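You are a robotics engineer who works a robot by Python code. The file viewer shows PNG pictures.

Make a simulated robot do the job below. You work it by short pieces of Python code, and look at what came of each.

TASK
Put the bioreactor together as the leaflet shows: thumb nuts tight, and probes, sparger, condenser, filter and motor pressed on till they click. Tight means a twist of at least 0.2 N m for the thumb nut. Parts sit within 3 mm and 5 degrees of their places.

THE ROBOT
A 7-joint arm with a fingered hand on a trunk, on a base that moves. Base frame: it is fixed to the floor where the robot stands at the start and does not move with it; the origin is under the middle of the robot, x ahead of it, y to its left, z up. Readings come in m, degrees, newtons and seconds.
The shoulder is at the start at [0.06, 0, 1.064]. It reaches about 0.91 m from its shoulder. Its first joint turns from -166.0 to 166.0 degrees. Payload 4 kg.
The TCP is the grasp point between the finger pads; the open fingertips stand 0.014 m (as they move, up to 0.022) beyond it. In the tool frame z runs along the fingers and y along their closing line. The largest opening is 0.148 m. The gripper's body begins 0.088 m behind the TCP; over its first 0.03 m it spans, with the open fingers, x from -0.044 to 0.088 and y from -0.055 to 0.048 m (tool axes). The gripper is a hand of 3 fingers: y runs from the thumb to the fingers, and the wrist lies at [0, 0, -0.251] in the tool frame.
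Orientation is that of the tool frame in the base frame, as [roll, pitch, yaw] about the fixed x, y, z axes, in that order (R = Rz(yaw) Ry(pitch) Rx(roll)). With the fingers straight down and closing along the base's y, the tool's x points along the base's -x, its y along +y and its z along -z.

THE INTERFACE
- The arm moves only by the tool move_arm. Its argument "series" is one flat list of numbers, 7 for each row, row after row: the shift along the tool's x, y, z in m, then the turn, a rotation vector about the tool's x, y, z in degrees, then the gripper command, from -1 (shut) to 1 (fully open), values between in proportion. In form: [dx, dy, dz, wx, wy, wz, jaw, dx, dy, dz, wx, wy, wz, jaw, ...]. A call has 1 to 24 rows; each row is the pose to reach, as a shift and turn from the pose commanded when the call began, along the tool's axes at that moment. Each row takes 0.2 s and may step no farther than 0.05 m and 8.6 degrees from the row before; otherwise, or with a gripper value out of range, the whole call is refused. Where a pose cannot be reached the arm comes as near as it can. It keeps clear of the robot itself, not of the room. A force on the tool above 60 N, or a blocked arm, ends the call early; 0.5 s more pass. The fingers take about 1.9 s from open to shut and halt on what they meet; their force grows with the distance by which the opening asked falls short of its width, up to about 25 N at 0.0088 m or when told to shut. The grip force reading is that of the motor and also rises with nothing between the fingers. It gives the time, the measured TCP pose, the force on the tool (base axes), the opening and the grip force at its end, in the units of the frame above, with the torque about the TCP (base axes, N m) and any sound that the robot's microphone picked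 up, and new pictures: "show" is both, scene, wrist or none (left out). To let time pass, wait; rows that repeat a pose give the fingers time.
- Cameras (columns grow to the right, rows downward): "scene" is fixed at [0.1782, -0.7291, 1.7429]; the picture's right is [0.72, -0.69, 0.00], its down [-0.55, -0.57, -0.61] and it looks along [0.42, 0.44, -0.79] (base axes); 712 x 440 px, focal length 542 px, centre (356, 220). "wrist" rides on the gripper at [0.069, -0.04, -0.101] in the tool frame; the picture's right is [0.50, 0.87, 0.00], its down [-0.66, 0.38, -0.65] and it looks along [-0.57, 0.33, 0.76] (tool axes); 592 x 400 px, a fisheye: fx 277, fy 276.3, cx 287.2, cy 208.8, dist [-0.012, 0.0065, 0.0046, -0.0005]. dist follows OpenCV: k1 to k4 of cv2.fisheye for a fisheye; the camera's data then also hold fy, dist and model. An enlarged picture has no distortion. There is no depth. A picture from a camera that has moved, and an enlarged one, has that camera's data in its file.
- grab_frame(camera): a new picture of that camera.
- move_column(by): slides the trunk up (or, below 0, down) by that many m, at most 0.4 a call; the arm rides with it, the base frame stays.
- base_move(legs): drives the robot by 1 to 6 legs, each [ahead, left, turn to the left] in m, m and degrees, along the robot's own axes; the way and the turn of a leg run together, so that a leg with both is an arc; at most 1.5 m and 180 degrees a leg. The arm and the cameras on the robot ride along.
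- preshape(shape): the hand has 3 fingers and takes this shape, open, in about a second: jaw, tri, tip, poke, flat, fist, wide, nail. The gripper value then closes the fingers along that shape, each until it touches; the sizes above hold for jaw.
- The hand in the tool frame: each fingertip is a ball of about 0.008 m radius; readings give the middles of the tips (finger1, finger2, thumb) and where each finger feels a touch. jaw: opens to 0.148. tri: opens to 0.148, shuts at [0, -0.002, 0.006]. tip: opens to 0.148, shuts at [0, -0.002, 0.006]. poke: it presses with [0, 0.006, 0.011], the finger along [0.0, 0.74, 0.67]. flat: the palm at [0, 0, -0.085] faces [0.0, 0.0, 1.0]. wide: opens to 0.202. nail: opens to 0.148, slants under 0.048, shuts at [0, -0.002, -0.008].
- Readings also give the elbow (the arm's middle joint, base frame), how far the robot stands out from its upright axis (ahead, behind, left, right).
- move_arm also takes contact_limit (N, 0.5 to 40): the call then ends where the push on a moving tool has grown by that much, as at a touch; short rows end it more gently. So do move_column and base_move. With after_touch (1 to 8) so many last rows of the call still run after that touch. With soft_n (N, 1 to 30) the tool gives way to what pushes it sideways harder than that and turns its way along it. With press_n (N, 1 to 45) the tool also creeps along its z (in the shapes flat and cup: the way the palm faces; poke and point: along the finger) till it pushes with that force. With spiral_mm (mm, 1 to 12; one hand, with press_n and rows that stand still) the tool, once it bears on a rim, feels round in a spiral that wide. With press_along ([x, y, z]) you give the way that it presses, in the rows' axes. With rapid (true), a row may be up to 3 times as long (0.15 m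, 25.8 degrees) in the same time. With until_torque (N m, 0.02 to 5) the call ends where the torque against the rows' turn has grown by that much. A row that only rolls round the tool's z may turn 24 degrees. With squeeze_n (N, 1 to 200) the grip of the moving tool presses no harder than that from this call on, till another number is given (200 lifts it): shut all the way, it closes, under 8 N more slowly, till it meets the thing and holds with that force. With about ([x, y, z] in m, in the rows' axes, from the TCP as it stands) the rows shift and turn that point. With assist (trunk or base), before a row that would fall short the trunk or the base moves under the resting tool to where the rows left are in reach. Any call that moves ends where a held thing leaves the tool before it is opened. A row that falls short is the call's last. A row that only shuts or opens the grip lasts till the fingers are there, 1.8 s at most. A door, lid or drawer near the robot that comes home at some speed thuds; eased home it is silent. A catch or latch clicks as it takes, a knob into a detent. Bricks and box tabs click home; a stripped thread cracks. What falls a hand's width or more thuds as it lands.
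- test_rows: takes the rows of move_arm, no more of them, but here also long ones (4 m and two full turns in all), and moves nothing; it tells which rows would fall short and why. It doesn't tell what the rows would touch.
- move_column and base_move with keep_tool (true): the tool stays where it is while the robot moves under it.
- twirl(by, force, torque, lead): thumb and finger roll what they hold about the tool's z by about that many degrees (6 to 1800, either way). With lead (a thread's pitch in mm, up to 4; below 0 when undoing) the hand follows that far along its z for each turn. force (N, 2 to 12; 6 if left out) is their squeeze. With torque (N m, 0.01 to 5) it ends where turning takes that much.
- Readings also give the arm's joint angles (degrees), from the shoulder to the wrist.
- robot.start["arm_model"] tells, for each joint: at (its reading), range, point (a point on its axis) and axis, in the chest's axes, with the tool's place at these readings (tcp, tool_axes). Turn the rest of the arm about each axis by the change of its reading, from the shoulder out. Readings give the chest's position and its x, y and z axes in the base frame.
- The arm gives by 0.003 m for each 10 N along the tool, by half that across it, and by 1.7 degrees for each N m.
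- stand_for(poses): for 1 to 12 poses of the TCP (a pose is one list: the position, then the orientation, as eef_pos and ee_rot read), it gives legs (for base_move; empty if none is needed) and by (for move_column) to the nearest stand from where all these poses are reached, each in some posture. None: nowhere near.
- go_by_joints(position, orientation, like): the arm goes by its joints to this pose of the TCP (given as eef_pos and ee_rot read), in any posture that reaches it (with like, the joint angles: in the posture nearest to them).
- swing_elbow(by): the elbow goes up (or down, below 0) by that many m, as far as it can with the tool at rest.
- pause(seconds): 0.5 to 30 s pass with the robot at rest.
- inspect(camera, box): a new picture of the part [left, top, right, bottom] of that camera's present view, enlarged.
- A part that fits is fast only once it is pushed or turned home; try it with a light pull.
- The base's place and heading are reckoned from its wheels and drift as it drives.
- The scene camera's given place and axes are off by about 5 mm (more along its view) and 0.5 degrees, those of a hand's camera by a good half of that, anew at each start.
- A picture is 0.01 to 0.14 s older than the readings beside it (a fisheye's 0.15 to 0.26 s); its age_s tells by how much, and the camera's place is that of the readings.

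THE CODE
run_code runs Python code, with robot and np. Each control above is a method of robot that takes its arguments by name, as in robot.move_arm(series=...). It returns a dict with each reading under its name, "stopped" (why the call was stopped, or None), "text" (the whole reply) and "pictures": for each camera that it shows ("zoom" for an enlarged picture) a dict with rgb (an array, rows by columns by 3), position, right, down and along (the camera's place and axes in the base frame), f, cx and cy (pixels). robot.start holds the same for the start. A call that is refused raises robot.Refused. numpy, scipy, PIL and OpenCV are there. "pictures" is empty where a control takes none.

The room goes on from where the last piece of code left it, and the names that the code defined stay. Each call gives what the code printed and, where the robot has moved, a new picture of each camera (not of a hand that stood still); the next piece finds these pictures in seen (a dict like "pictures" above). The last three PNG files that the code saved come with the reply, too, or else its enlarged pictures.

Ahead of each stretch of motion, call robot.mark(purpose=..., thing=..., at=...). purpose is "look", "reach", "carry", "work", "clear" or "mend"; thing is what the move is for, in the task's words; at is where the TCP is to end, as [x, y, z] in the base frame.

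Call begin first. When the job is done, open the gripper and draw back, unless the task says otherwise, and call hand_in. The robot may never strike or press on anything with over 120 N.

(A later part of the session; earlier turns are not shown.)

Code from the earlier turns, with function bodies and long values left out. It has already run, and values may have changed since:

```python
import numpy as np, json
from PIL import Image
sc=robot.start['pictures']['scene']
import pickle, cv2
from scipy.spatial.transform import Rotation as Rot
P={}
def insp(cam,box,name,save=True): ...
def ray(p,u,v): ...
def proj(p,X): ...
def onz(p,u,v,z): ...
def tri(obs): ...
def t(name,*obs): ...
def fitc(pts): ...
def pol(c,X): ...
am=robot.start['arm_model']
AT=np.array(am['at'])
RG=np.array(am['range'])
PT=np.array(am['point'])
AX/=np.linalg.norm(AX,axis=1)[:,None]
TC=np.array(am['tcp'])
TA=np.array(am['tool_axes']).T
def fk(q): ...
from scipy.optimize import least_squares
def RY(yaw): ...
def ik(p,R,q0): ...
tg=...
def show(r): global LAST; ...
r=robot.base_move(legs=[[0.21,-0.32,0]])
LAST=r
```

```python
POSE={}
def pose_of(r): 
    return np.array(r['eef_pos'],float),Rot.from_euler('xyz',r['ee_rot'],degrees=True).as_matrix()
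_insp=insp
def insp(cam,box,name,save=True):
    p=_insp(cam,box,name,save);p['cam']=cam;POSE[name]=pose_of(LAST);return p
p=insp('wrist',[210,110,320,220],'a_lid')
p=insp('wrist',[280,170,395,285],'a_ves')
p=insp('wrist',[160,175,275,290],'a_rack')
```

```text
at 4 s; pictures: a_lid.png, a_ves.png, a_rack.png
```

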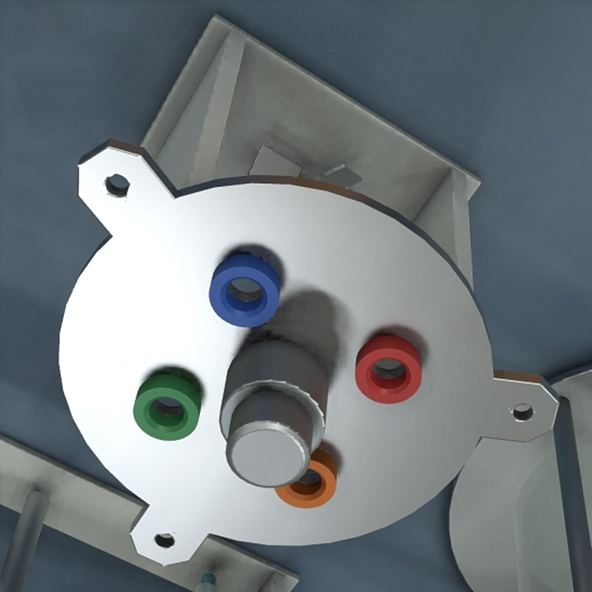

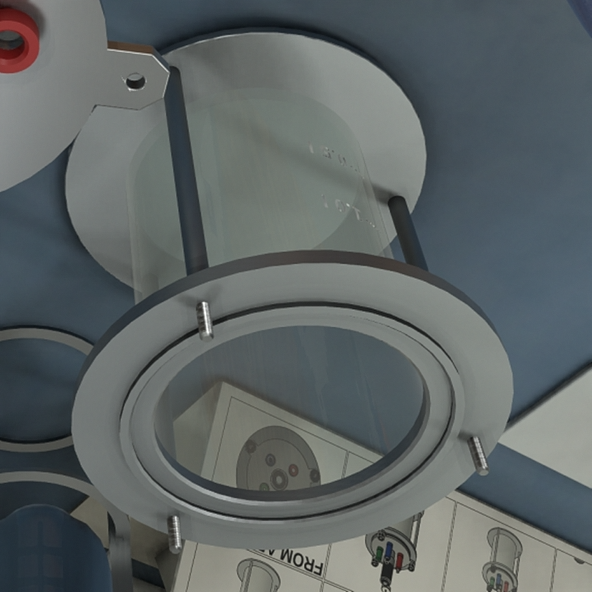

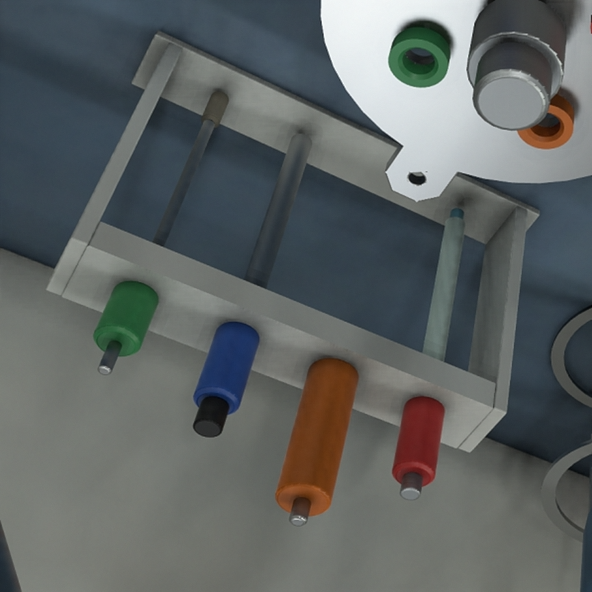

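```python
from scipy.spatial.transform import Slerp
JAW=1.0
def jv(op): return float(np.clip(op/0.148*2-1,-1,1))
def cur(): return pose_of(LAST)
def mkrows(wps,step=0.04,astep=7.0,blend=0.03,ease=True,start=None,minrows=1):
    """wps: list of (pos, R or yaw or None, jaw or None)"""
    p0,R0=start if start is not None else cur()
    Ps=[p0];Rs=[R0];Js=[JAW]
    for p,R,j in wps:
        Ps.append(np.array(p,float));Rs.append(Rs[-1] if R is None else (RY(R) if np.isscalar(R) else R));Js.append(Js[-1] if j is None else j)
    # cost in rows per segment
    L=[max(np.linalg.norm(Ps[i+1]-Ps[i])/step,np.degrees(Rot.from_matrix(Rs[i].T@Rs[i+1]).magnitude())/astep,abs(Js[i+1]-Js[i])/0.22,1e-3) for i in range(len(wps))]
    S=np.r_[0,np.cumsum(L)];tot=S[-1]
    sl=Slerp(S,Rot.from_matrix(np.array(Rs)));Pa=np.array(Ps)
    lin=lambda s:np.array([np.interp(s,S,Pa[:,k]) for k in range(3)])
    def pos(s):
        for i in range(1,len(S)-1):
            b=min(blend/step,L[i-1]/2,L[i]/2)
            if b>0 and abs(s-S[i])<b:
                u=(s-S[i]+b)/(2*b);return (1-u)**2*lin(S[i]-b)+2*u*(1-u)*Pa[i]+u*u*lin(S[i]+b)
        return lin(s)
    n=max(int(np.ceil(tot+(1.4 if ease and tot>1.2 else 0))),minrows)
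    w=np.ones(n)
    if ease and n>=3: w[0]=0.5;w[-1]=0.35;w[-2]=min(w[-2],0.8)
    ss=np.cumsum(w)/w.sum()*tot;ss[-1]=tot
    rows=[]
    for s in ss:
        s=min(s,tot)
        rows.append(list(R0.T@(pos(s)-p0))+list(Rot.from_matrix(R0.T@sl(s).as_matrix()).as_rotvec(degrees=True))+[float(np.interp(s,S,Js))])
    return rows
def flat(rows): return [float(x) for r in rows for x in r]
def arm(rows,**kw):
    global JAW
    r=robot.move_arm(series=flat(rows),**kw);JAW=rows[-1][6];show(r)
    extra=[l for l in r['text'].split('\n') if not l.startswith(('time_s','eef_pos','ee_rot','wrist_force','moment','opening','grip_force','shape','elbow','trunk','robot x','stands','chest','joint'))]
    print(' | '.join(extra));return r
def go(wps,step=0.04,astep=7.0,blend=0.03,ease=True,minrows=1,**kw):
    rows=mkrows(wps,step,astep,blend,ease,minrows=minrows)
    assert len(rows)<=24,len(rows)
    return arm(rows,**kw)
def test(wps,**kw):
    rows=mkrows(wps,**kw);r=robot.test_rows(series=flat(rows));print(len(rows),r['text'])
test([([0.65,-0.44,1.14],195,None),([0.868,-0.315,1.0],206,jv(0.055)),([0.868,-0.315,0.89],206,None)],step=0.045)
robot.mark(purpose='reach',thing='baffle cage',at=[0.65,-0.44,1.14])
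r=go([([0.65,-0.44,1.14],195,None)])
p=insp('wrist',[280,110,420,250],'b_ves')
p=insp('wrist',[200,150,310,260],'b_cage')
```

```text
18 every row is in reach
fingertips at the last pose, as now bent (base frame): [[0.787, -0.309, 0.884], [0.914, -0.247, 0.884], [0.904, -0.389, 0.884]]
{'time_s': 6.7, 'eef_pos': [0.6504, -0.441, 1.1415], 'ee_rot': [-180.0, -0.1, -164.8], 'wrist_force': [0.2, 0.2, 0.3], 'moment': [-0.02, -0.03, -0.01], 'opening': 0.1477, 'grip_force': 0.0} stopped: None
fingertips: [[0.0715, 0.0412, 0.0054], [-0.0716, 0.0409, 0.0064], [0.0, -0.0813, 0.0068]]
at 7 s; pictures: scene, wrist, b_ves.png, b_cage.png
```

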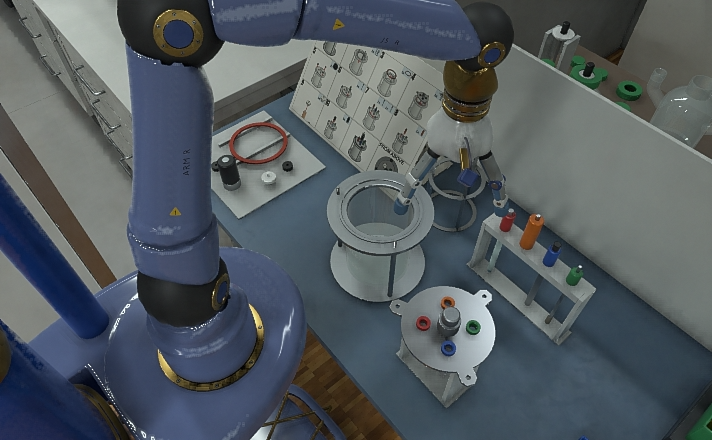

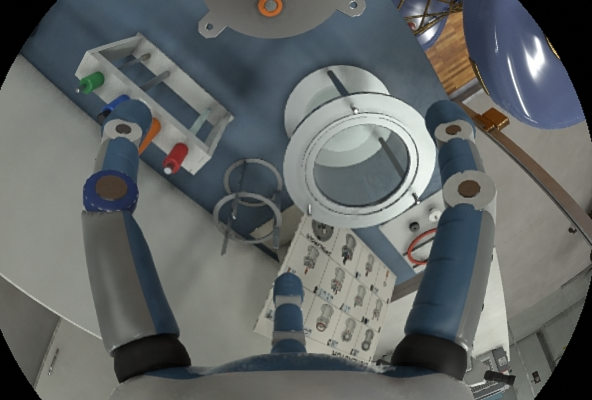

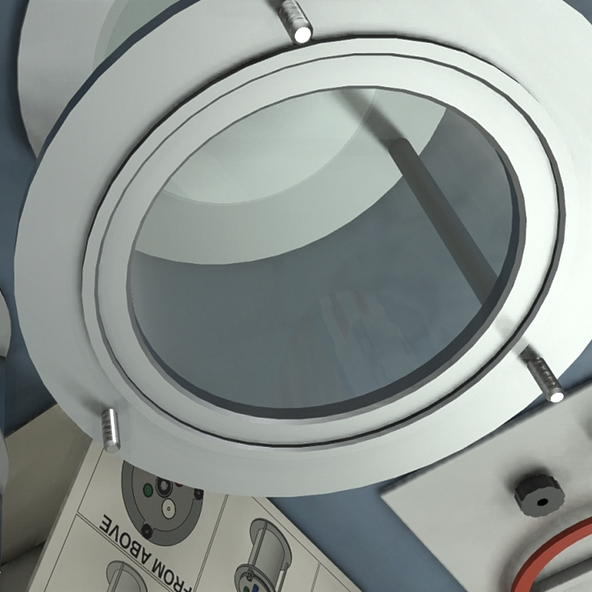

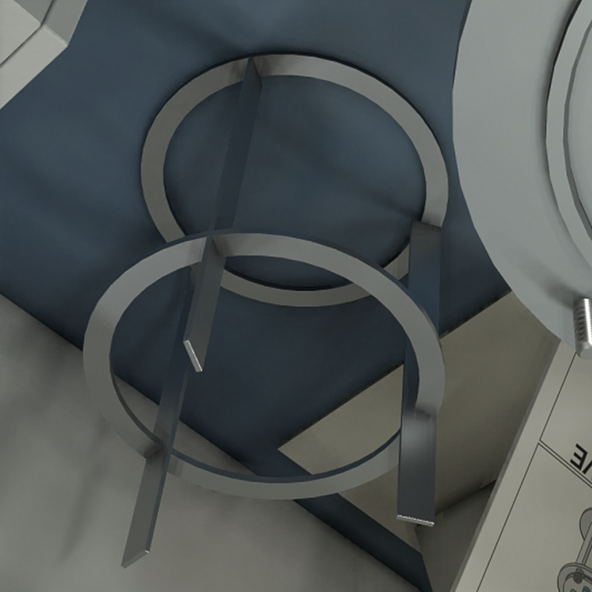

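```python
p=insp('wrist',[70,30,240,200],'b_rack')
p=insp('wrist',[190,0,370,60],'b_lid')
p=insp('scene',[380,90,520,230],'b_hand')
```

```text
at 7 s; pictures: b_rack.png, b_lid.png, b_hand.png
```

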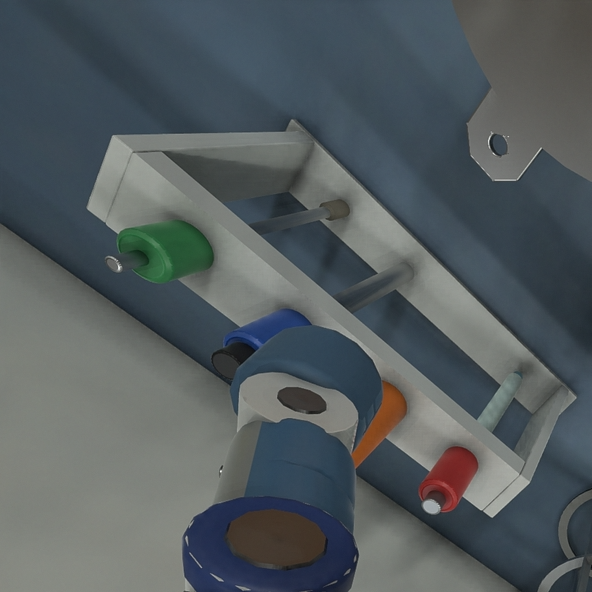

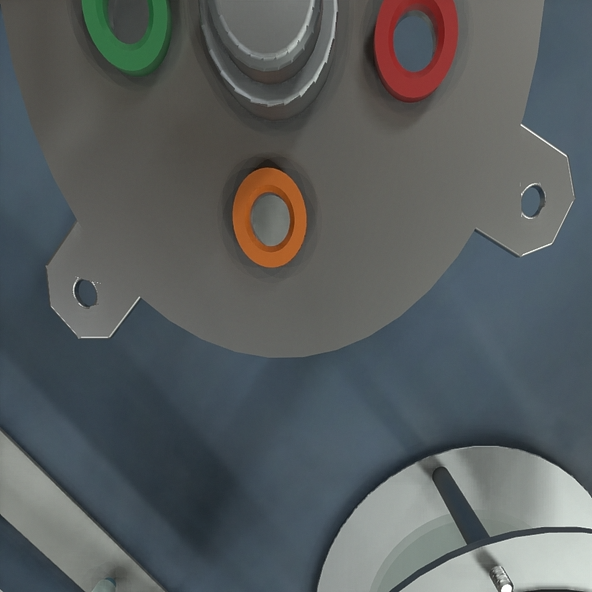

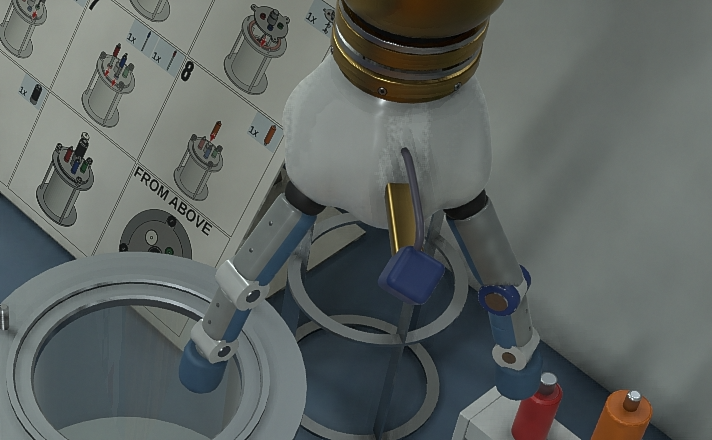

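```python
OBS={
'stud1':[('ves2',160,122),('w_ves',392,421),('a_ves',482,471),('b_ves',556,397)],
'stud2':[('ves2',501,89),('a_ves',176,550),('b_ves',112,449)],
'stud3':[('ves2',411,356),('a_ves',206,334),('b_ves',303,34),('b_lid',505,587)],
'h1':[('lid',225,127),('a_lid',522,411),('b_lid',533,201),('a_ves',134,81)],
'h2':[('lid',464,100),('a_lid',164,541),('b_lid',85,293),('w_lid',374,310),('b_rack',498,144),('a_rack',417,178)],
'h3':[('lid',420,323),('a_lid',118,186),('w_lid',223,147)],
'hub':[('lid',374,149),('w_lid',328,284),('a_lid',268,454),('a_rack',510,99)],
'p_or':[('lid',364,116),('b_lid',270,217)],
'p_blue':[('lid',366,241),('a_lid',244,293),('w_lid',319,200)],
'p_red':[('lid',296,172),('a_lid',388,372)],
'p_green':[('lid',433,184),('a_lid',166,409)],
'green':[('rack',485,203),('w_lid',220,412),('a_rack',105,370),('b_rack',114,264)],
'blue':[('rack',419,139),('w_lid',288,442),('a_rack',208,427)],
'orange':[('rack',366,59),('w_lid',334,494),('a_rack',298,520)],
'red':[('rack',288,45),('a_rack',410,493),('b_rack',431,507)],
'rack_c':[('rack',529,266),('a_rack',48,290),('b_rack',87,207)],
'rack_b':[('rack',162,196),('a_rack',541,214),('b_rack',577,397)],
'bl1':[('baf2',251,61),('b_cage',415,520)],
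'bl2':[('baf2',452,35),('b_cage',136,559)],
'bl3':[('baf2',405,181),('b_cage',193,356)],
'nutC':[('gask',526,370),('b_ves',543,502)],
'tray_c1':[('tray',104,180),('w_tray',473,273)],
'tray_c2':[('tray',303,400),('w_tray',133,110)],
'tray_c3':[('tray',596,227),('b_ves',380,492)],
'motor':[('tray',257,202),('w_tray',236,337)],
'nutA':[('tray',177,188),('w_tray',375,292)],
'nutB':[('tray',224,219),('w_tray',304,273)],
'filter':[('tray',401,250),('w_tray',80,292)],
'stand1':[('lid',361,405),('a_lid',217,14)],
'stand2':[('lid',221,258),('a_lid',481,181)],
}
CAL=np.zeros(15)
def kind(n):
    p=P[n]
    if np.linalg.norm(np.array(p['position'])-sc['position'])<1e-3: return 's'
    return 'w0' if n.startswith('w_') else 'w'
def cor(n,c=None):
    c=CAL if c is None else c
    p=dict(P[n]);k=kind(n)
    M=np.array([p['right'],p['down'],p['along']]).T
    d=c[0:6] if k!='s' else c[6:12]
    pos=np.array(p['position'])+M@d[:3];M=M@Rot.from_rotvec(d[3:]).as_matrix()
    if k=='w0':
        Rz=Rot.from_rotvec([0,0,c[14]]).as_matrix();pos=Rz@pos+[c[12],c[13],0];M=Rz@M
    p['position']=pos;p['right'],p['down'],p['along']=M.T
    return p
SIG=np.r_[[0.003]*3,[np.radians(0.3)]*3,[0.005,0.005,0.008],[np.radians(0.5)]*3,0.005,0.005,np.radians(0.3)]
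X={}
def ba(verbose=True):
    global CAL
    names=list(OBS);x0=np.concatenate([CAL]+[tri([(cor(a),u,v) for a,u,v in OBS[n]])[0] for n in names])
    def res(x,det=False):
        c=x[:15];cams={};out=[c/SIG];dd=[]
        for i,n in enumerate(names):
            Xp=x[15+3*i:18+3*i]
            for a,u,v in OBS[n]:
                if a not in cams: cams[a]=cor(a,c)
                p=cams[a];dist=np.linalg.norm(Xp-p['position'])
                s=np.hypot(1.0,0.0003/dist*p['f'])
                e=proj(p,Xp)[0]-[u,v];out.append(e/s);dd.append((n,a,e.round(1)))
        return dd if det else np.concatenate(out)
    s=least_squares(res,x0,loss='soft_l1',x_scale=np.r_[SIG,[0.003]*(len(x0)-15)])
    CAL=s.x[:15];cov=np.linalg.inv(s.jac.T@s.jac);sd=np.sqrt(np.diag(cov))
    for i,n in enumerate(names):
        X[n]=s.x[15+3*i:18+3*i]
        if verbose is True or (verbose and n in verbose): print(n,X[n],(sd[15+3*i:18+3*i]*1000).round(1))
    print('cal mm',(CAL[[0,1,2,6,7,8,12,13]]*1000).round(1),'deg',np.degrees(CAL[[3,4,5,9,10,11,14]]).round(2));print('sd',(sd[[0,1,2,6,7,8,12,13]]*1000).round(1),np.degrees(sd[[3,4,5,9,10,11,14]]).round(2))
    print('big',[(n,a,list(e)) for n,a,e in res(s.x,True) if np.abs(e).max()>2.5],'rms',np.sqrt(np.mean(s.fun[15:]**2)))
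ba()
```

```text
stud1 [ 0.6201 -0.2188  0.9754] [2.3 2.5 3.8]
stud2 [ 0.7402 -0.306   0.9762] [3.  3.1 4.2]
stud3 [ 0.6104 -0.3783  0.9742] [2.6 2.7 3.8]
h1 [ 0.5358 -0.4598  0.9429] [2.7 2.7 3.7]
h2 [ 0.6553 -0.5465  0.9445] [3.  3.  3.7]
h3 [ 0.526  -0.6185  0.9438] [3.1 2.9 3.8]
hub [ 0.5678 -0.5417  0.9857] [3.  2.9 3.7]
p_or [ 0.5973 -0.5149  0.953 ] [2.9 2.9 3.9]
p_blue [ 0.5381 -0.5679  0.9498] [3.  2.9 3.8]
p_red [ 0.5428 -0.5107  0.9468] [5.1 3.6 8.4]
p_green [ 0.593  -0.5717  0.9511] [4.6 3.1 6.4]
green [ 0.7924 -0.6294  0.9836] [3.4 3.4 3.8]
blue [ 0.7958 -0.5795  0.9933] [3.4 3.3 3.8]
orange [ 0.7988 -0.5299  1.0228] [3.3 3.3 3.8]
red [ 0.8008 -0.4804  0.9901] [3.5 3.2 4.1]
rack_c [ 0.8081 -0.666   0.9395] [3.6 3.5 3.9]
rack_b [ 0.7846 -0.4341  0.783 ] [3.5 3.2 4.8]
bl1 [ 0.8437 -0.2684  0.9437] [4.8 4.5 5.9]
bl2 [ 0.9222 -0.3187  0.943 ] [7.5 5.  7.3]
bl3 [-338194.4663 -189581.8218  412553.5773] [6.1965e+13 3.4736e+13 7.5590e+13]
nutC [0.6803 0.0324 0.8024] [2.2 3.1 4.6]
tray_c1 [0.5212 0.2589 0.7838] [2.9 5.5 6.3]
tray_c2 [ 0.5079 -0.0057  0.7804] [2.6 3.  5.2]
tray_c3 [ 0.7533 -0.0216  0.782 ] [2.6 3.9 5.2]
motor [0.5536 0.0843 0.8693] [2.6 3.4 4.8]
nutA [0.5478 0.1961 0.8038] [2.9 4.7 5.8]
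nutB [0.555  0.1473 0.8035] [2.8 4.1 5.5]
filter [0.6214 0.0285 0.818 ] [3.1 3.4 5. ]
stand1 [ 0.53   -0.6034  0.7662] [ 5.8  3.1 13.6]
stand2 [ 0.5229 -0.4793  0.805 ] [ 9.   6.8 22. ]
cal mm [ 0.1 -2.9 -1.3  2.7 -2.5  0.3  4.8 -6.5] deg [ 0.24  0.17 -0.12 -0.1  -0.06 -0.41  0.08]
sd [2.6 3.6 3.  3.2 3.7 3.6 2.  2.1] [0.08 0.11 0.14 0.12 0.12 0.15 0.15]
big [('rack_c', 'rack', [np.float64(-3.1), np.float64(-0.5)]), ('bl3', 'b_cage', [np.float64(3.7), np.float64(1.0)])] rms 0.6507553292007555
at 7 s; pictures: none, as the robot has not moved
```

```python
OBS.pop('bl3');OBS.pop('stand1');OBS.pop('stand2');ba(False)
from scipy.ndimage import map_coordinates, gaussian_filter
def circ(c,r,a): return np.c_[c[0]+r*np.cos(a),c[1]+r*np.sin(a),np.full(len(a),c[2])]
def overlay(n,circles=(),pts=(),name=None,scale=1):
    p=cor(n);im=np.ascontiguousarray(p['rgb']).copy()
    if scale!=1: im=cv2.resize(im,None,fx=scale,fy=scale,interpolation=cv2.INTER_CUBIC)
    cols=[(255,0,0),(0,255,0),(255,255,0),(0,255,255),(255,0,255),(255,128,0)]
    for i,(c,r) in enumerate(circles):
        for u,v in proj(p,circ(c,r,np.linspace(0,2*np.pi,int(np.clip(r*1500,16,90)),endpoint=False))):
            if np.isfinite(u) and abs(u)<5000 and abs(v)<5000: cv2.circle(im,(int(round((u+.5)*scale-.5)),int(round((v+.5)*scale-.5))),1,cols[i%6],-1)
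    for q in pts:
        u,v=proj(p,q)[0];cv2.drawMarker(im,(int(round((u+.5)*scale-.5)),int(round((v+.5)*scale-.5))),(255,0,255),cv2.MARKER_CROSS,9,1)
    Image.fromarray(im).save((name or 'ov_'+n)+'.png')
def fit3(obs,c0,r0,fix=()):
    """obs: {pic:[(u,v)...]} points on a level circle"""
    def full(x):
        y=np.r_[c0,r0].astype(float);free=[i for i in range(4) if i not in fix];y[free]=x;return y
    def res(x):
        y=full(x);o=[]
        for n,L in obs.items():
            p=cor(n);q=proj(p,circ(y[:3],y[3],np.linspace(0,2*np.pi,721)))
            for u,v in L:
                d=q-[u,v];i=np.argmin((d**2).sum(1));tt=q[(i+1)%720]-q[(i-1)%720];tt/=np.linalg.norm(tt);o.append(d[i,0]*tt[1]-d[i,1]*tt[0])
        return np.array(o)
    x0=np.r_[c0,r0][[i for i in range(4) if i not in fix]]
    s=least_squares(res,x0,x_scale=0.001,diff_step=None,loss='soft_l1');return full(s.x),np.abs(s.fun).max().round(1)
print('bottom outer',fit3({'b_cage':[(141,170),(285,54),(448,190),(300,306),(180,90),(400,93)],'baf2':[(445,325),(335,414),(260,396),(320,223)]},[0.868,-0.315,0.783],0.06))
print('bottom inner',fit3({'b_cage':[(163,172),(290,75),(426,190),(300,289)],'baf2':[(426,325),(335,400)]},[0.868,-0.315,0.783],0.052))
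print('upper outer',fit3({'b_cage':[(84,352),(260,233),(444,380),(280,499),(130,462)],'baf2':[(487,178),(345,71),(220,160),(360,265)]},[0.868,-0.315,0.893],0.06))
print('upper inner',fit3({'b_cage':[(110,355),(270,254),(280,481)],'baf2':[(468,178),(345,83),(360,251)]},[0.868,-0.315,0.893],0.052))
print('bore',fit3({'b_ves':[(127,280),(370,85),(526,212),(290,421)],'ves2':[(198,215),(350,106),(497,222),(350,338)],'a_ves':[(153,420),(305,320),(431,400),(275,501)]},[0.652,-0.301,0.956],0.0625))
print('flange',fit3({'b_ves':[(14,275),(290,496),(480,437),(60,408)],'ves2':[(111,225),(350,44),(583,232),(350,411)],'a_ves':[(72,420),(310,263),(513,392),(275,548)]},[0.652,-0.301,0.956],0.1))
print(fitc([X['stud1'],X['stud2'],X['stud3']]),fitc([X['h1'],X['h2'],X['h3']]))
```

```text
cal mm [ 1.1 -1.5 -2.   5.3  1.   1.7  3.4 -6.3] deg [ 0.28  0.1  -0.23  0.14 -0.22 -0.58  0.08]
sd [3.  2.9 3.4 3.6 3.2 4.  2.1 2.1] [0.08 0.11 0.14 0.13 0.13 0.15 0.14]
big [] rms 0.46329338853178714
bottom outer (array([ 0.8704, -0.3139,  0.7849,  0.0604]), np.float64(1.6))
bottom inner (array([ 0.8713, -0.3135,  0.7833,  0.0516]), np.float64(0.9))
upper outer (array([ 0.8704, -0.3136,  0.8939,  0.0603]), np.float64(12.8))
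upper inner (array([ 0.8692, -0.3142,  0.8945,  0.0518]), np.float64(1.2))
bore (array([ 0.6522, -0.2995,  0.9563,  0.0635]), np.float64(2.5))
flange (array([ 0.6535, -0.299 ,  0.9568,  0.1   ]), np.float64(1.2))
(array([ 0.6521, -0.3002]), np.float64(0.08821145651336214), np.float64(2.9282132274488504e-15)) (array([ 0.5678, -0.541 ]), np.float64(0.08771296439566473), np.float64(2.345346139520643e-15))
at 7 s; pictures: none, as the robot has not moved
```

```python
robot.mark(purpose='reach',thing='baffle cage',at=[0.870,-0.3137,0.985])
r=go([([0.85,-0.325,1.05],206,jv(0.06)),([0.870,-0.3137,0.985],206,jv(0.055))],blend=0.04)
p=insp('scene',[420,70,560,240],'c_hand')
p=insp('wrist',[150,30,430,310],'c_cage')
```

```text
{'time_s': 9.1, 'eef_pos': [0.8728, -0.3116, 0.9856], 'ee_rot': [179.9, -0.1, -154.3], 'wrist_force': [0.1, -0.4, 0.2], 'moment': [-0.03, 0.02, -0.03], 'opening': 0.053, 'grip_force': 0.1} stopped: None
fingertips: [[0.0268, 0.0158, 0.0048], [-0.0271, 0.0157, 0.0062], [-0.0004, -0.0344, 0.0052]]
at 9 s; pictures: scene, wrist, c_hand.png, c_cage.png
```

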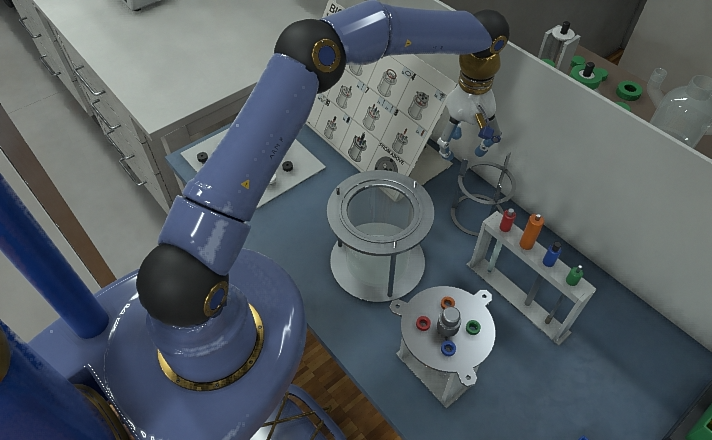

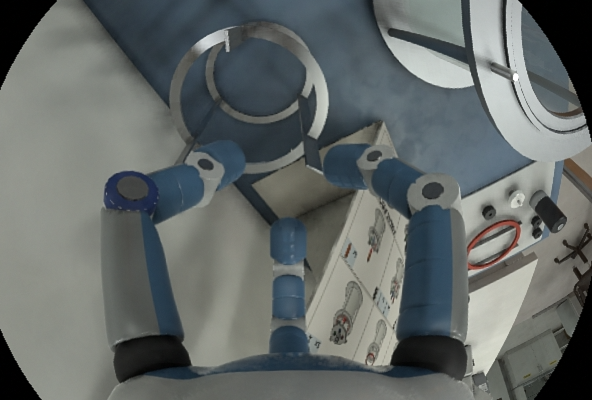

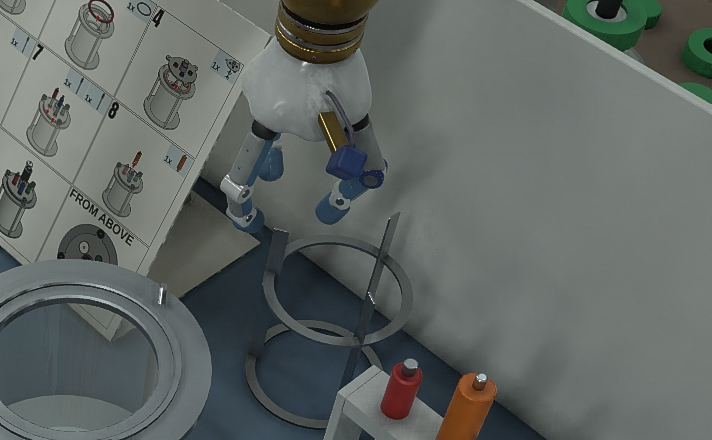

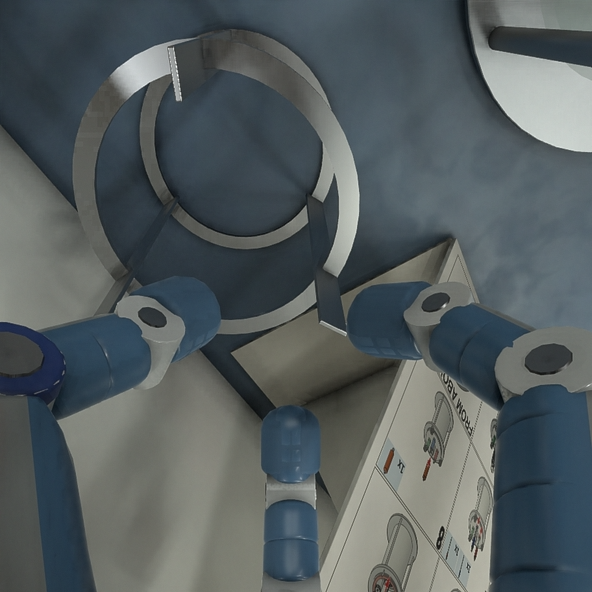

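```python
P['c_full']=seen['wrist'];POSE['c_full']=cur();P['c_sc']=seen['scene']
def to_tool(n,X_):
    p0,R0=POSE[n];return R0.T@(X_-p0)
def tool_plane(n,u,v,axis,val):
    o,d=ray(cor(n),u,v);p0,R0=POSE[n];o=R0.T@(o-p0);d=R0.T@d;return o+d*(val-o[axis])/d[axis]
for nm,(u,v) in dict(PIP=(432,190),DIP=(375,156)).items(): print(nm,tool_plane('c_full',u,v,0,0.009))
for nm,(u,v) in dict(tipin=(323,168),tipbot=(345,144),dipout=(390,146),mid=(420,168),pipout=(456,185),prox=(464,230),base=(466,340),midin=(385,200),proxin=(405,230)).items(): print(nm,tool_plane('c_full',u,v,0,0.0))
P['b_full']=robot.start['pictures']['wrist'];POSE['b_full']=pose_of(robot.start)
for nm,(u,v) in dict(PIP=(469,189),DIP=(453,129)).items(): print('open',nm,tool_plane('b_full',u,v,0,0.009))
print('bottom outer',fit3({'c_cage':[(140,135),(237,249),(333,165),(300,228),(165,208)],'c_hand':[(246,368),(310,320),(290,421)]},[0.868,-0.355,0.784],0.0604))
print('upper outer',fit3({'c_cage':[(73,185),(359,200),(225,333),(110,75),(300,72),(300,312)],'c_hand':[(263,282),(413,297),(335,235),(345,345)]},[0.868,-0.355,0.894],0.0604))
t0=lambda *o:print(tri([(cor(a),u,v) for a,u,v in o]))
t0(('c_cage',333,328),('c_hand',281,231))
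d=np.abs(seen['scene']['rgb'].astype(int)-sc['rgb'].astype(int)).max(2);Image.fromarray(np.clip(d*3,0,255).astype(np.uint8)).save('diff.png')
```

```text
PIP [0.009  0.1873 0.1281]
DIP [0.009  0.0889 0.1105]
tipin [0.     0.0299 0.0528]
tipbot [0.     0.0632 0.1217]
dipout [0.     0.1643 0.2225]
mid [0.     0.2296 0.2223]
pipout [0.     0.4095 0.3119]
prox [0.     0.2565 0.1048]
base [ 0.      0.1313 -0.0537]
midin [0.     0.0891 0.0568]
proxin [0.     0.1005 0.0298]
open PIP [0.009  0.468  0.3262]
open DIP [ 0.009  -2.7588 -3.4123]
bottom outer (array([ 0.8889, -0.339 ,  0.7876,  0.0585]), np.float64(23.3))
upper outer (array([ 0.8896, -0.3381,  0.8856,  0.0622]), np.float64(31.6))
(array([ 0.853 , -0.3185,  0.9732]), [7.0, 7.0])
at 9 s; pictures: diff.png
```

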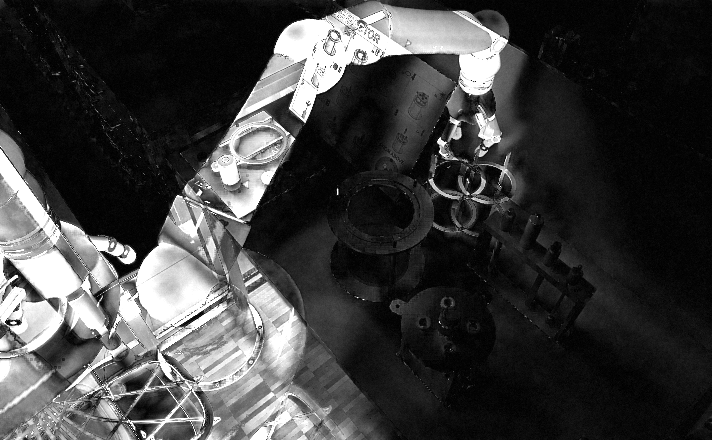

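```python
for nm,(u,v) in dict(PIP=(132,186),DIP=(205,163)).items(): print(nm,tool_plane('c_full',u,v,0,0.009))
for nm,(u,v) in dict(tipin=(245,160),tipbot=(228,141),dipout=(190,152),mid=(160,170),pipout=(104,190),prox=(102,230),base=(113,340),midin=(180,208),proxin=(155,230)).items(): print(nm,tool_plane('c_full',u,v,0,0.0))
for nm,(u,v) in dict(PIP=(110,188),DIP=(124,129)).items(): print('open',nm,tool_plane('b_full',u,v,0,0.009))
r=show(robot.pause(seconds=0.5))
p=insp('scene',[430,130,540,250],'d_s')
p=insp('wrist',[150,10,350,210],'d_cage')
```

```text
PIP [ 0.009  -0.0584 -0.0387]
DIP [ 0.009  -0.0396 -0.0111]
tipin [ 0.     -0.022   0.0188]
tipbot [ 0.     -0.0337  0.0292]
dipout [ 0.     -0.0482  0.0049]
mid [ 0.     -0.0553 -0.0153]
pipout [ 0.     -0.0692 -0.0371]
prox [ 0.     -0.0618 -0.0524]
base [ 0.     -0.0461 -0.0825]
midin [ 0.     -0.0415 -0.0302]
proxin [ 0.     -0.0463 -0.0439]
open PIP [ 0.009  -0.0622 -0.0445]
open DIP [ 0.009  -0.0735 -0.0139]
{'time_s': 9.7, 'eef_pos': [0.873, -0.3114, 0.9852], 'ee_rot': [180.0, 0.0, -154.3], 'wrist_force': [0.0, 0.2, 0.4], 'moment': [0.02, 0.0, 0.01], 'opening': 0.0543, 'grip_force': 0.2} stopped: None
at 10 s; pictures: scene, wrist, d_s.png, d_cage.png
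```

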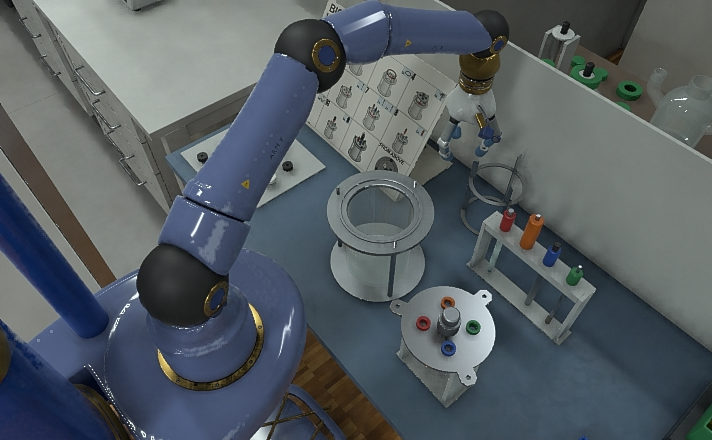

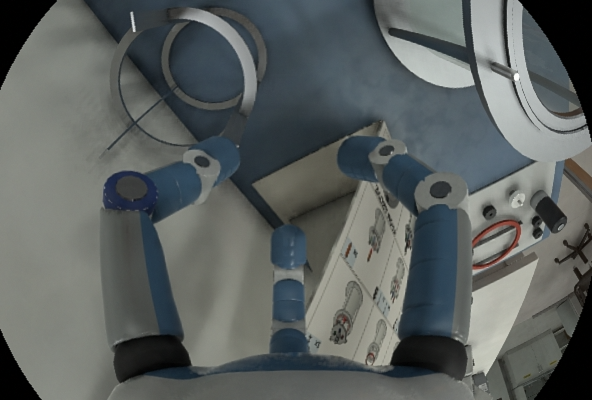

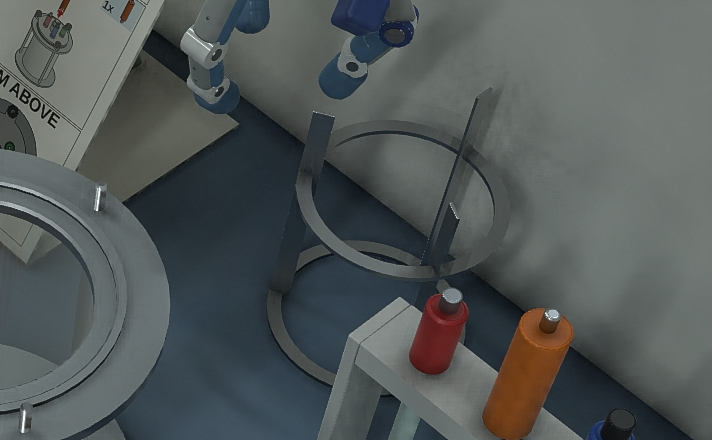

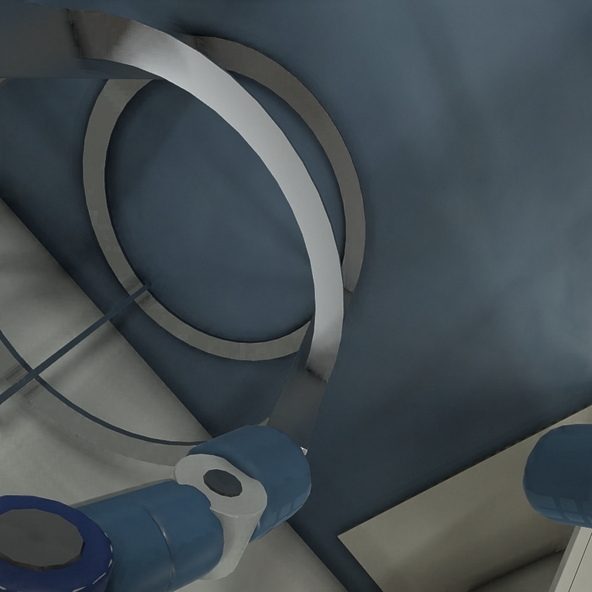

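```python
print(LAST['fingertips'])
a=seen['scene']['rgb'].astype(int)
r=show(robot.pause(seconds=1.0))
b=robot.grab_frame(camera='scene')['pictures']['scene']['rgb'].astype(int)
print('change near cage',np.abs(a-b)[140:240,450:540].max(2).mean(),(np.abs(a-b)[140:240,450:540].max(2)>30).sum())
p=insp('scene',[450,140,540,245],'e_s')
p=insp('wrist',[95,0,275,170],'e_cage')
```

```text
[[0.03, 0.017, 0.006], [-0.0295, 0.0168, 0.0057], [0.0006, -0.0347, 0.0063]]
{'time_s': 10.7, 'eef_pos': [0.873, -0.3114, 0.9852], 'ee_rot': [180.0, 0.0, -154.3], 'wrist_force': [-0.6, -0.6, -0.9], 'moment': [-0.02, 0.0, 0.02], 'opening': 0.0543, 'grip_force': 0.1} stopped: None
change near cage 1.2736666666666667 0
at 11 s; pictures: scene, wrist, e_s.png, e_cage.png
```

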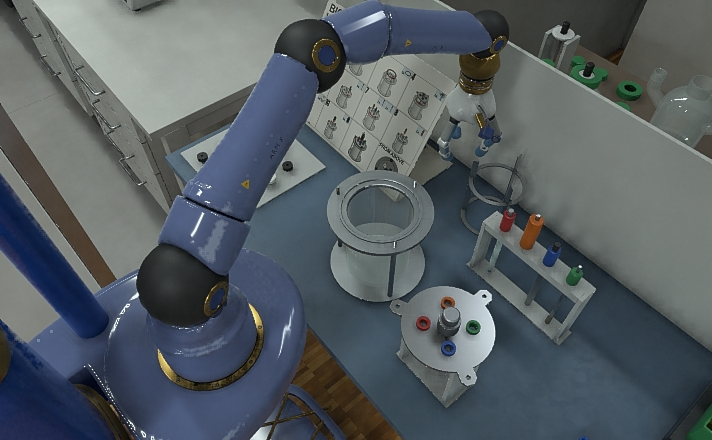

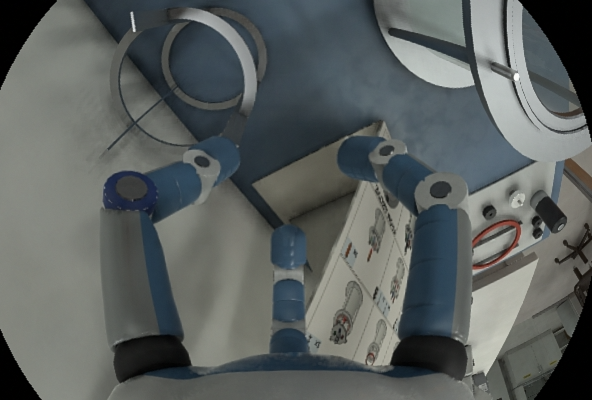

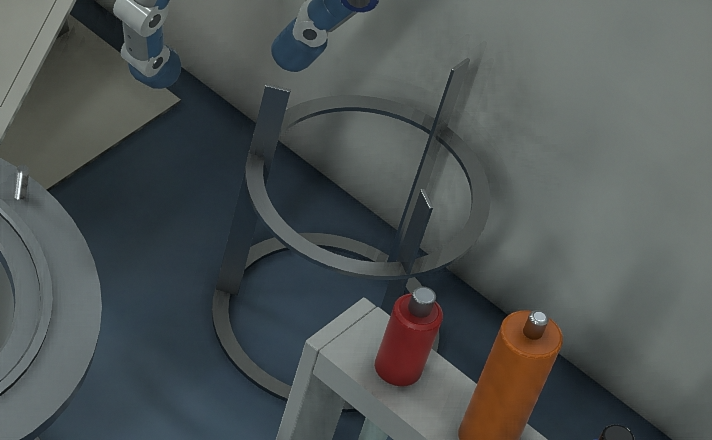

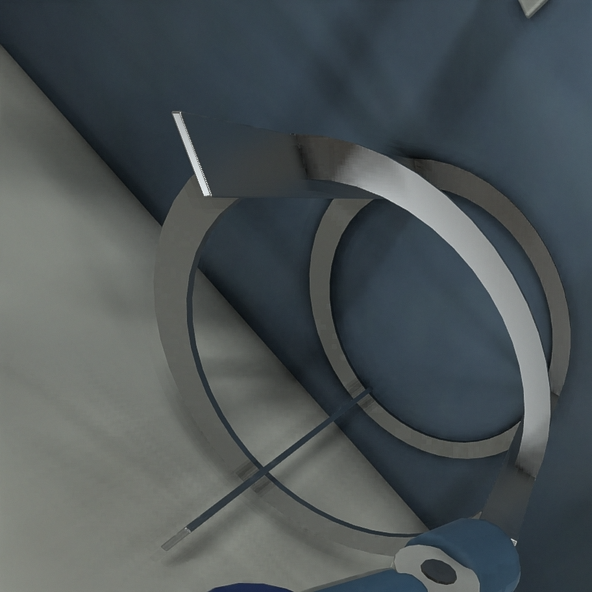

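```python
print('bottom outer',fit3({'e_cage':[(309,275),(460,458),(571,335),(345,385),(500,189),(425,158)],'e_s':[(213,312),(315,233),(250,378)]},[0.90,-0.36,0.784],0.0604))
print('upper outer',fit3({'e_cage':[(154,290),(550,400),(300,133),(440,190),(200,428)],'e_s':[(246,170),(490,200),(355,95),(380,275)]},[0.90,-0.36,0.894],0.0604))
for nm,o in dict(b3o=[('e_cage',177,113),('e_s',432,207)],b3i=[('e_cage',208,195),('e_s',422,190)],b2o=[('e_cage',164,547),('e_s',468,60)],b2i=[('e_cage',188,530),('e_s',453,70)],b1o=[('e_s',265,86)],b1i=[('e_s',290,91)]).items():
    if len(o)>1: print(nm,tri([(cor(a),u,v) for a,u,v in o]))
    print('   ',nm,[onz(cor(a),u,v,0.943) for a,u,v in o])
for u,v in [(0,42),(420,522)]: print('wall',onz(cor('e_cage'),u,v,0.781))
```

```text
bottom outer (array([ 0.9189, -0.3838,  0.7855,  0.06  ]), np.float64(1.5))
upper outer (array([ 0.9182, -0.3837,  0.8953,  0.0597]), np.float64(1.8))
b3o (array([ 0.8858, -0.4333,  0.9437]), [0.5, 0.5])
    b3o [array([ 0.8857, -0.4333,  0.943 ]), array([ 0.887 , -0.4332,  0.943 ])]
b3i (array([ 0.8919, -0.4236,  0.9432]), [0.1, 0.1])
    b3i [array([ 0.8919, -0.4236,  0.943 ]), array([ 0.8922, -0.4235,  0.943 ])]
b2o (array([ 0.9765, -0.3874,  0.944 ]), [0.6, 0.6])
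    b2o [array([ 0.9767, -0.3875,  0.943 ]), array([ 0.9784, -0.3867,  0.943 ])]
b2i (array([ 0.9654, -0.3865,  0.9441]), [0.6, 0.6])
    b2i [array([ 0.9657, -0.3865,  0.943 ]), array([ 0.9673, -0.3859,  0.943 ])]
    b1o [array([ 0.891 , -0.3299,  0.943 ])]
    b1i [array([ 0.8973, -0.3403,  0.943 ])]
wall [ 0.9901 -0.542   0.781 ]
wall [ 1.004  -0.3215  0.781 ]
at 11 s; pictures: none, as the robot has not moved
```

```python
CG=np.array([0.9186,-0.3838])
test([([*CG,0.975],146.4,jv(0.04)),([*CG,0.94],None,None),([0.915,-0.383,0.98],None,None),([0.86,-0.36,1.15],None,None),([0.652,-0.30,1.15],None,None)],step=0.045)
robot.mark(purpose='reach',thing='baffle cage',at=[*CG,0.975])
r=go([([*CG,0.975],146.4,jv(0.04))],astep=8)
p=insp('wrist',[180,50,400,270],'f_cage')
p=insp('scene',[440,100,560,240],'f_s')
```

```text
21 every row is in reach
fingertips at the last pose, as now bent (base frame): [[0.634, -0.272, 1.143], [0.684, -0.305, 1.143], [0.63, -0.332, 1.143]]
{'time_s': 12.9, 'eef_pos': [0.9178, -0.3857, 0.9741], 'ee_rot': [-179.9, -0.1, 146.4], 'wrist_force': [0.5, 0.4, 1.2], 'moment': [0.02, 0.03, -0.02], 'opening': 0.0412, 'grip_force': 0.0} stopped: None
fingertips: [[0.0243, 0.0147, 0.0066], [-0.0234, 0.0141, 0.006], [0.0005, -0.0279, 0.0057]]
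at 13 s; pictures: scene, wrist, f_cage.png, f_s.png
```

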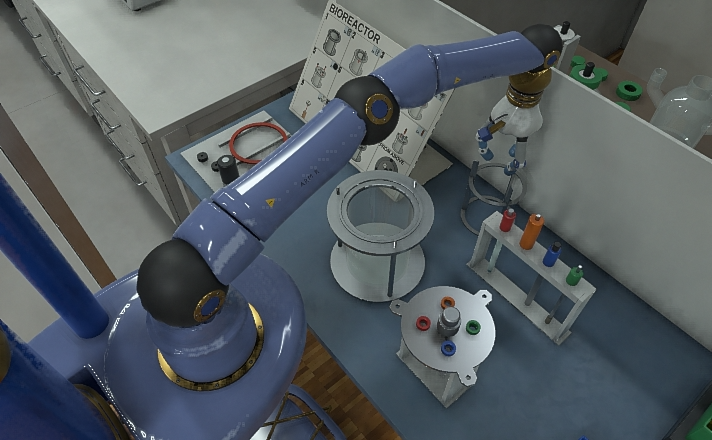

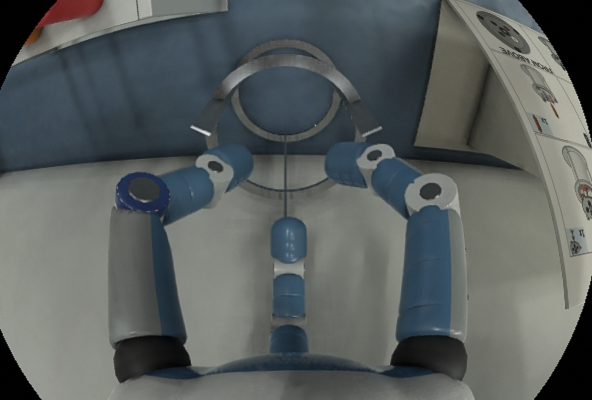

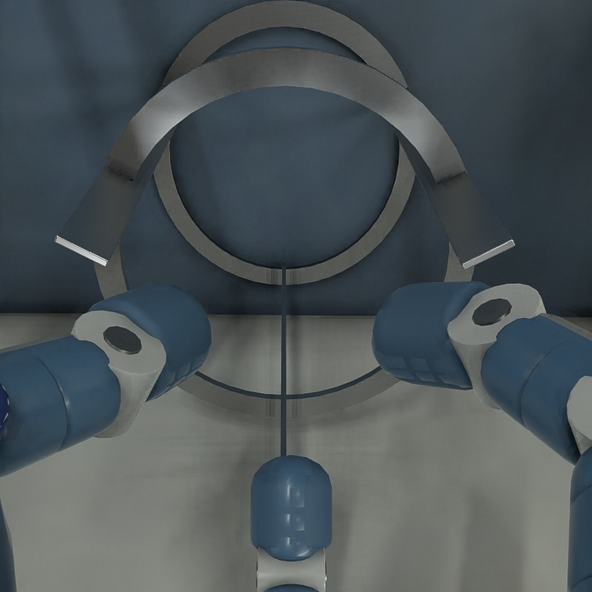

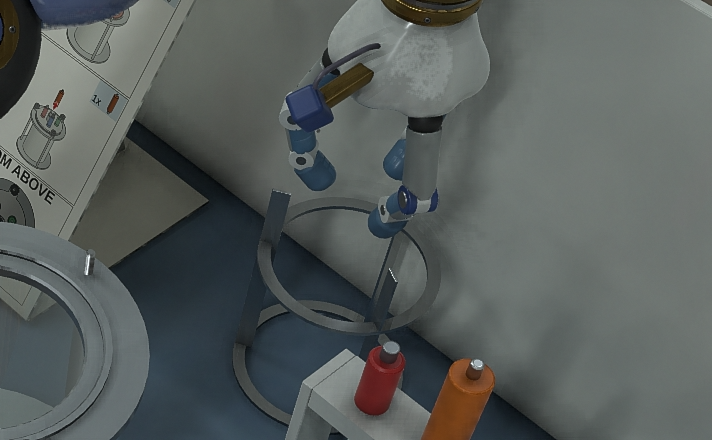

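```python
OBS['b3o']=[('e_cage',177,113),('e_s',432,207),('f_cage',56,240)]
OBS['b3i']=[('e_cage',208,195),('e_s',422,190),('f_cage',106,263)]
OBS['b1o']=[('e_s',265,86),('f_cage',515,243)]
OBS['b1i']=[('e_s',290,91),('f_cage',465,266),('e_cage',515,543)]
OBS['b2o']=[('e_cage',164,547),('e_s',468,60)]
OBS['b2i']=[('e_cage',188,530),('e_s',453,70)]
ba(['b1o','b1i','b2o','b2i','b3o','b3i','stud1','stud2','stud3'])
c,r_,_=fitc([X['b1o'],X['b2o'],X['b3o']]);print(c,r_,[pol(c,X[k]) for k in('b1o','b2o','b3o')])
c,r_,_=fitc([X['b1i'],X['b2i'],X['b3i']]);print(c,r_,[pol(c,X[k]) for k in('b1i','b2i','b3i')])
print('upper outer f',fit3({'f_cage':[(285,48),(200,64),(370,66),(285,416),(94,265),(476,270)]},[0.918,-0.384,0.895],0.060,fix=(3,)))
print('bottom outer f',fit3({'f_cage':[(285,1),(153,165),(417,165),(283,285)]},[0.918,-0.384,0.785],0.060,fix=(3,)))
print('finger2 tip',tool_plane('f_cage',291,490,2,0.006), 'expected',LAST['fingertips'][1])
```

```text
stud1 [ 0.6205 -0.2209  0.9756] [0.6 0.9 4.8]
stud2 [ 0.7409 -0.3083  0.9763] [1.5 1.4 5.1]
stud3 [ 0.6105 -0.3811  0.9749] [0.5 0.6 4.8]
b3o [ 0.8866 -0.4372  0.9423] [0.6 0.5 4.8]
b3i [ 0.8929 -0.4275  0.9419] [0.7 0.5 4.8]
b1o [ 0.8954 -0.3318  0.9378] [1.4 1.1 5.3]
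b1i [ 0.8994 -0.3428  0.9401] [1.6 1.4 5.4]
b2o [ 0.9775 -0.3913  0.9429] [1.8 0.5 5. ]
b2i [ 0.9666 -0.3903  0.9428] [1.7 0.5 5. ]
cal mm [-1.5 -3.4 -3.8  8.2  2.2 -1.   3.8 -4.9] deg [ 0.27  0.07 -0.13  0.09 -0.25 -0.44  0.06]
sd [0.4 3.  3.5 1.7 3.2 3.7 1.9 1.9] [0.06 0.06 0.1  0.12 0.09 0.09 0.14]
big [('b1i', 'f_cage', [np.float64(3.1), np.float64(0.1)]), ('b1i', 'e_cage', [np.float64(-34.8), np.float64(-11.3)])] rms 2.001264782805958
[ 0.9182 -0.3868] 0.05949689087954749 [(np.float64(0.0595), np.float64(112.5)), (np.float64(0.0595), np.float64(-4.4)), (np.float64(0.0595), np.float64(-122.1))]
[ 0.9186 -0.3869] 0.04811289404703992 [(np.float64(0.0481), np.float64(113.5)), (np.float64(0.0481), np.float64(-4.1)), (np.float64(0.0481), np.float64(-122.3))]
upper outer f (array([ 0.9193, -0.3874,  0.8944,  0.06  ]), np.float64(1.3))
bottom outer f (array([ 0.9203, -0.3879,  0.7841,  0.06  ]), np.float64(0.3))
finger2 tip [-0.0223  0.0131  0.006 ] expected [-0.0234, 0.0141, 0.006]
at 13 s; pictures: none, as the robot has not moved
```

```python
OBS['b1i']=[('e_s',290,91),('f_cage',465,266)]
OBS['b1o']=[('e_s',265,86),('f_cage',515,243),('e_cage',515,543)]
ba(['b1o','b1i','b2o','b2i','b3o','b3i','stud1','stud2','stud3'])
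c,r_,_=fitc([X['b1o'],X['b2o'],X['b3o']]);print(c,r_,[pol(c,X[k]) for k in('b1o','b2o','b3o')])
c,r_,_=fitc([X['b1i'],X['b2i'],X['b3i']]);print(c,r_,[pol(c,X[k]) for k in('b1i','b2i','b3i')])
print('upper outer f',fit3({'f_cage':[(285,48),(200,64),(370,66),(285,416),(94,265),(476,270)]},[0.918,-0.384,0.895],0.060,fix=(3,)))
print('bottom outer f',fit3({'f_cage':[(285,1),(153,165),(417,165),(283,285)]},[0.918,-0.384,0.785],0.060,fix=(3,)))
print('finger2 tip',tool_plane('f_cage',291,490,2,0.006), 'expected',LAST['fingertips'][1])
p0,R0=cur();tips=[p0+R0@np.array(f) for f in LAST['fingertips']]
overlay('f_cage',pts=tips);overlay('f_s',pts=tips)
```

```text
stud1 [ 0.6209 -0.2207  0.9748] [0.6 0.9 4.5]
stud2 [ 0.7414 -0.3081  0.9755] [1.4 1.4 4.8]
stud3 [ 0.6109 -0.381   0.9743] [0.5 0.7 4.5]
b3o [ 0.8871 -0.4371  0.9416] [0.6 0.5 4.5]
b3i [ 0.8935 -0.4275  0.9411] [0.6 0.4 4.5]
b1o [ 0.8952 -0.3325  0.9381] [1.4 1.1 5.1]
b1i [ 0.8994 -0.3438  0.9403] [1.4 0.9 5. ]
b2o [ 0.9788 -0.3911  0.9416] [1.7 0.4 4.7]
b2i [ 0.9679 -0.3901  0.9415] [1.7 0.4 4.7]
cal mm [-1.6 -3.3 -3.2  8.   1.8 -0.8  3.3 -4.8] deg [ 0.3   0.05 -0.15  0.06 -0.22 -0.44  0.06]
sd [0.4 2.8 3.3 1.7 3.  3.5 1.9 1.9] [0.06 0.06 0.1  0.12 0.09 0.09 0.14]
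big [('b1o', 'e_cage', [np.float64(0.5), np.float64(3.9)])] rms 0.5030020647004356
[ 0.9194 -0.387 ] 0.059599874350154125 [(np.float64(0.0596), np.float64(113.9)), (np.float64(0.0596), np.float64(-3.9)), (np.float64(0.0596), np.float64(-122.8))]
[ 0.9199 -0.3873] 0.04809825366203171 [(np.float64(0.0481), np.float64(115.1)), (np.float64(0.0481), np.float64(-3.4)), (np.float64(0.0481), np.float64(-123.3))]
upper outer f (array([ 0.9197, -0.3876,  0.894 ,  0.06  ]), np.float64(1.3))
bottom outer f (array([ 0.9206, -0.3881,  0.7837,  0.06  ]), np.float64(0.3))
finger2 tip [-0.0223  0.0129  0.006 ] expected [-0.0234, 0.0141, 0.006]
at 13 s; pictures: ov_f_cage.png, ov_f_s.png
```

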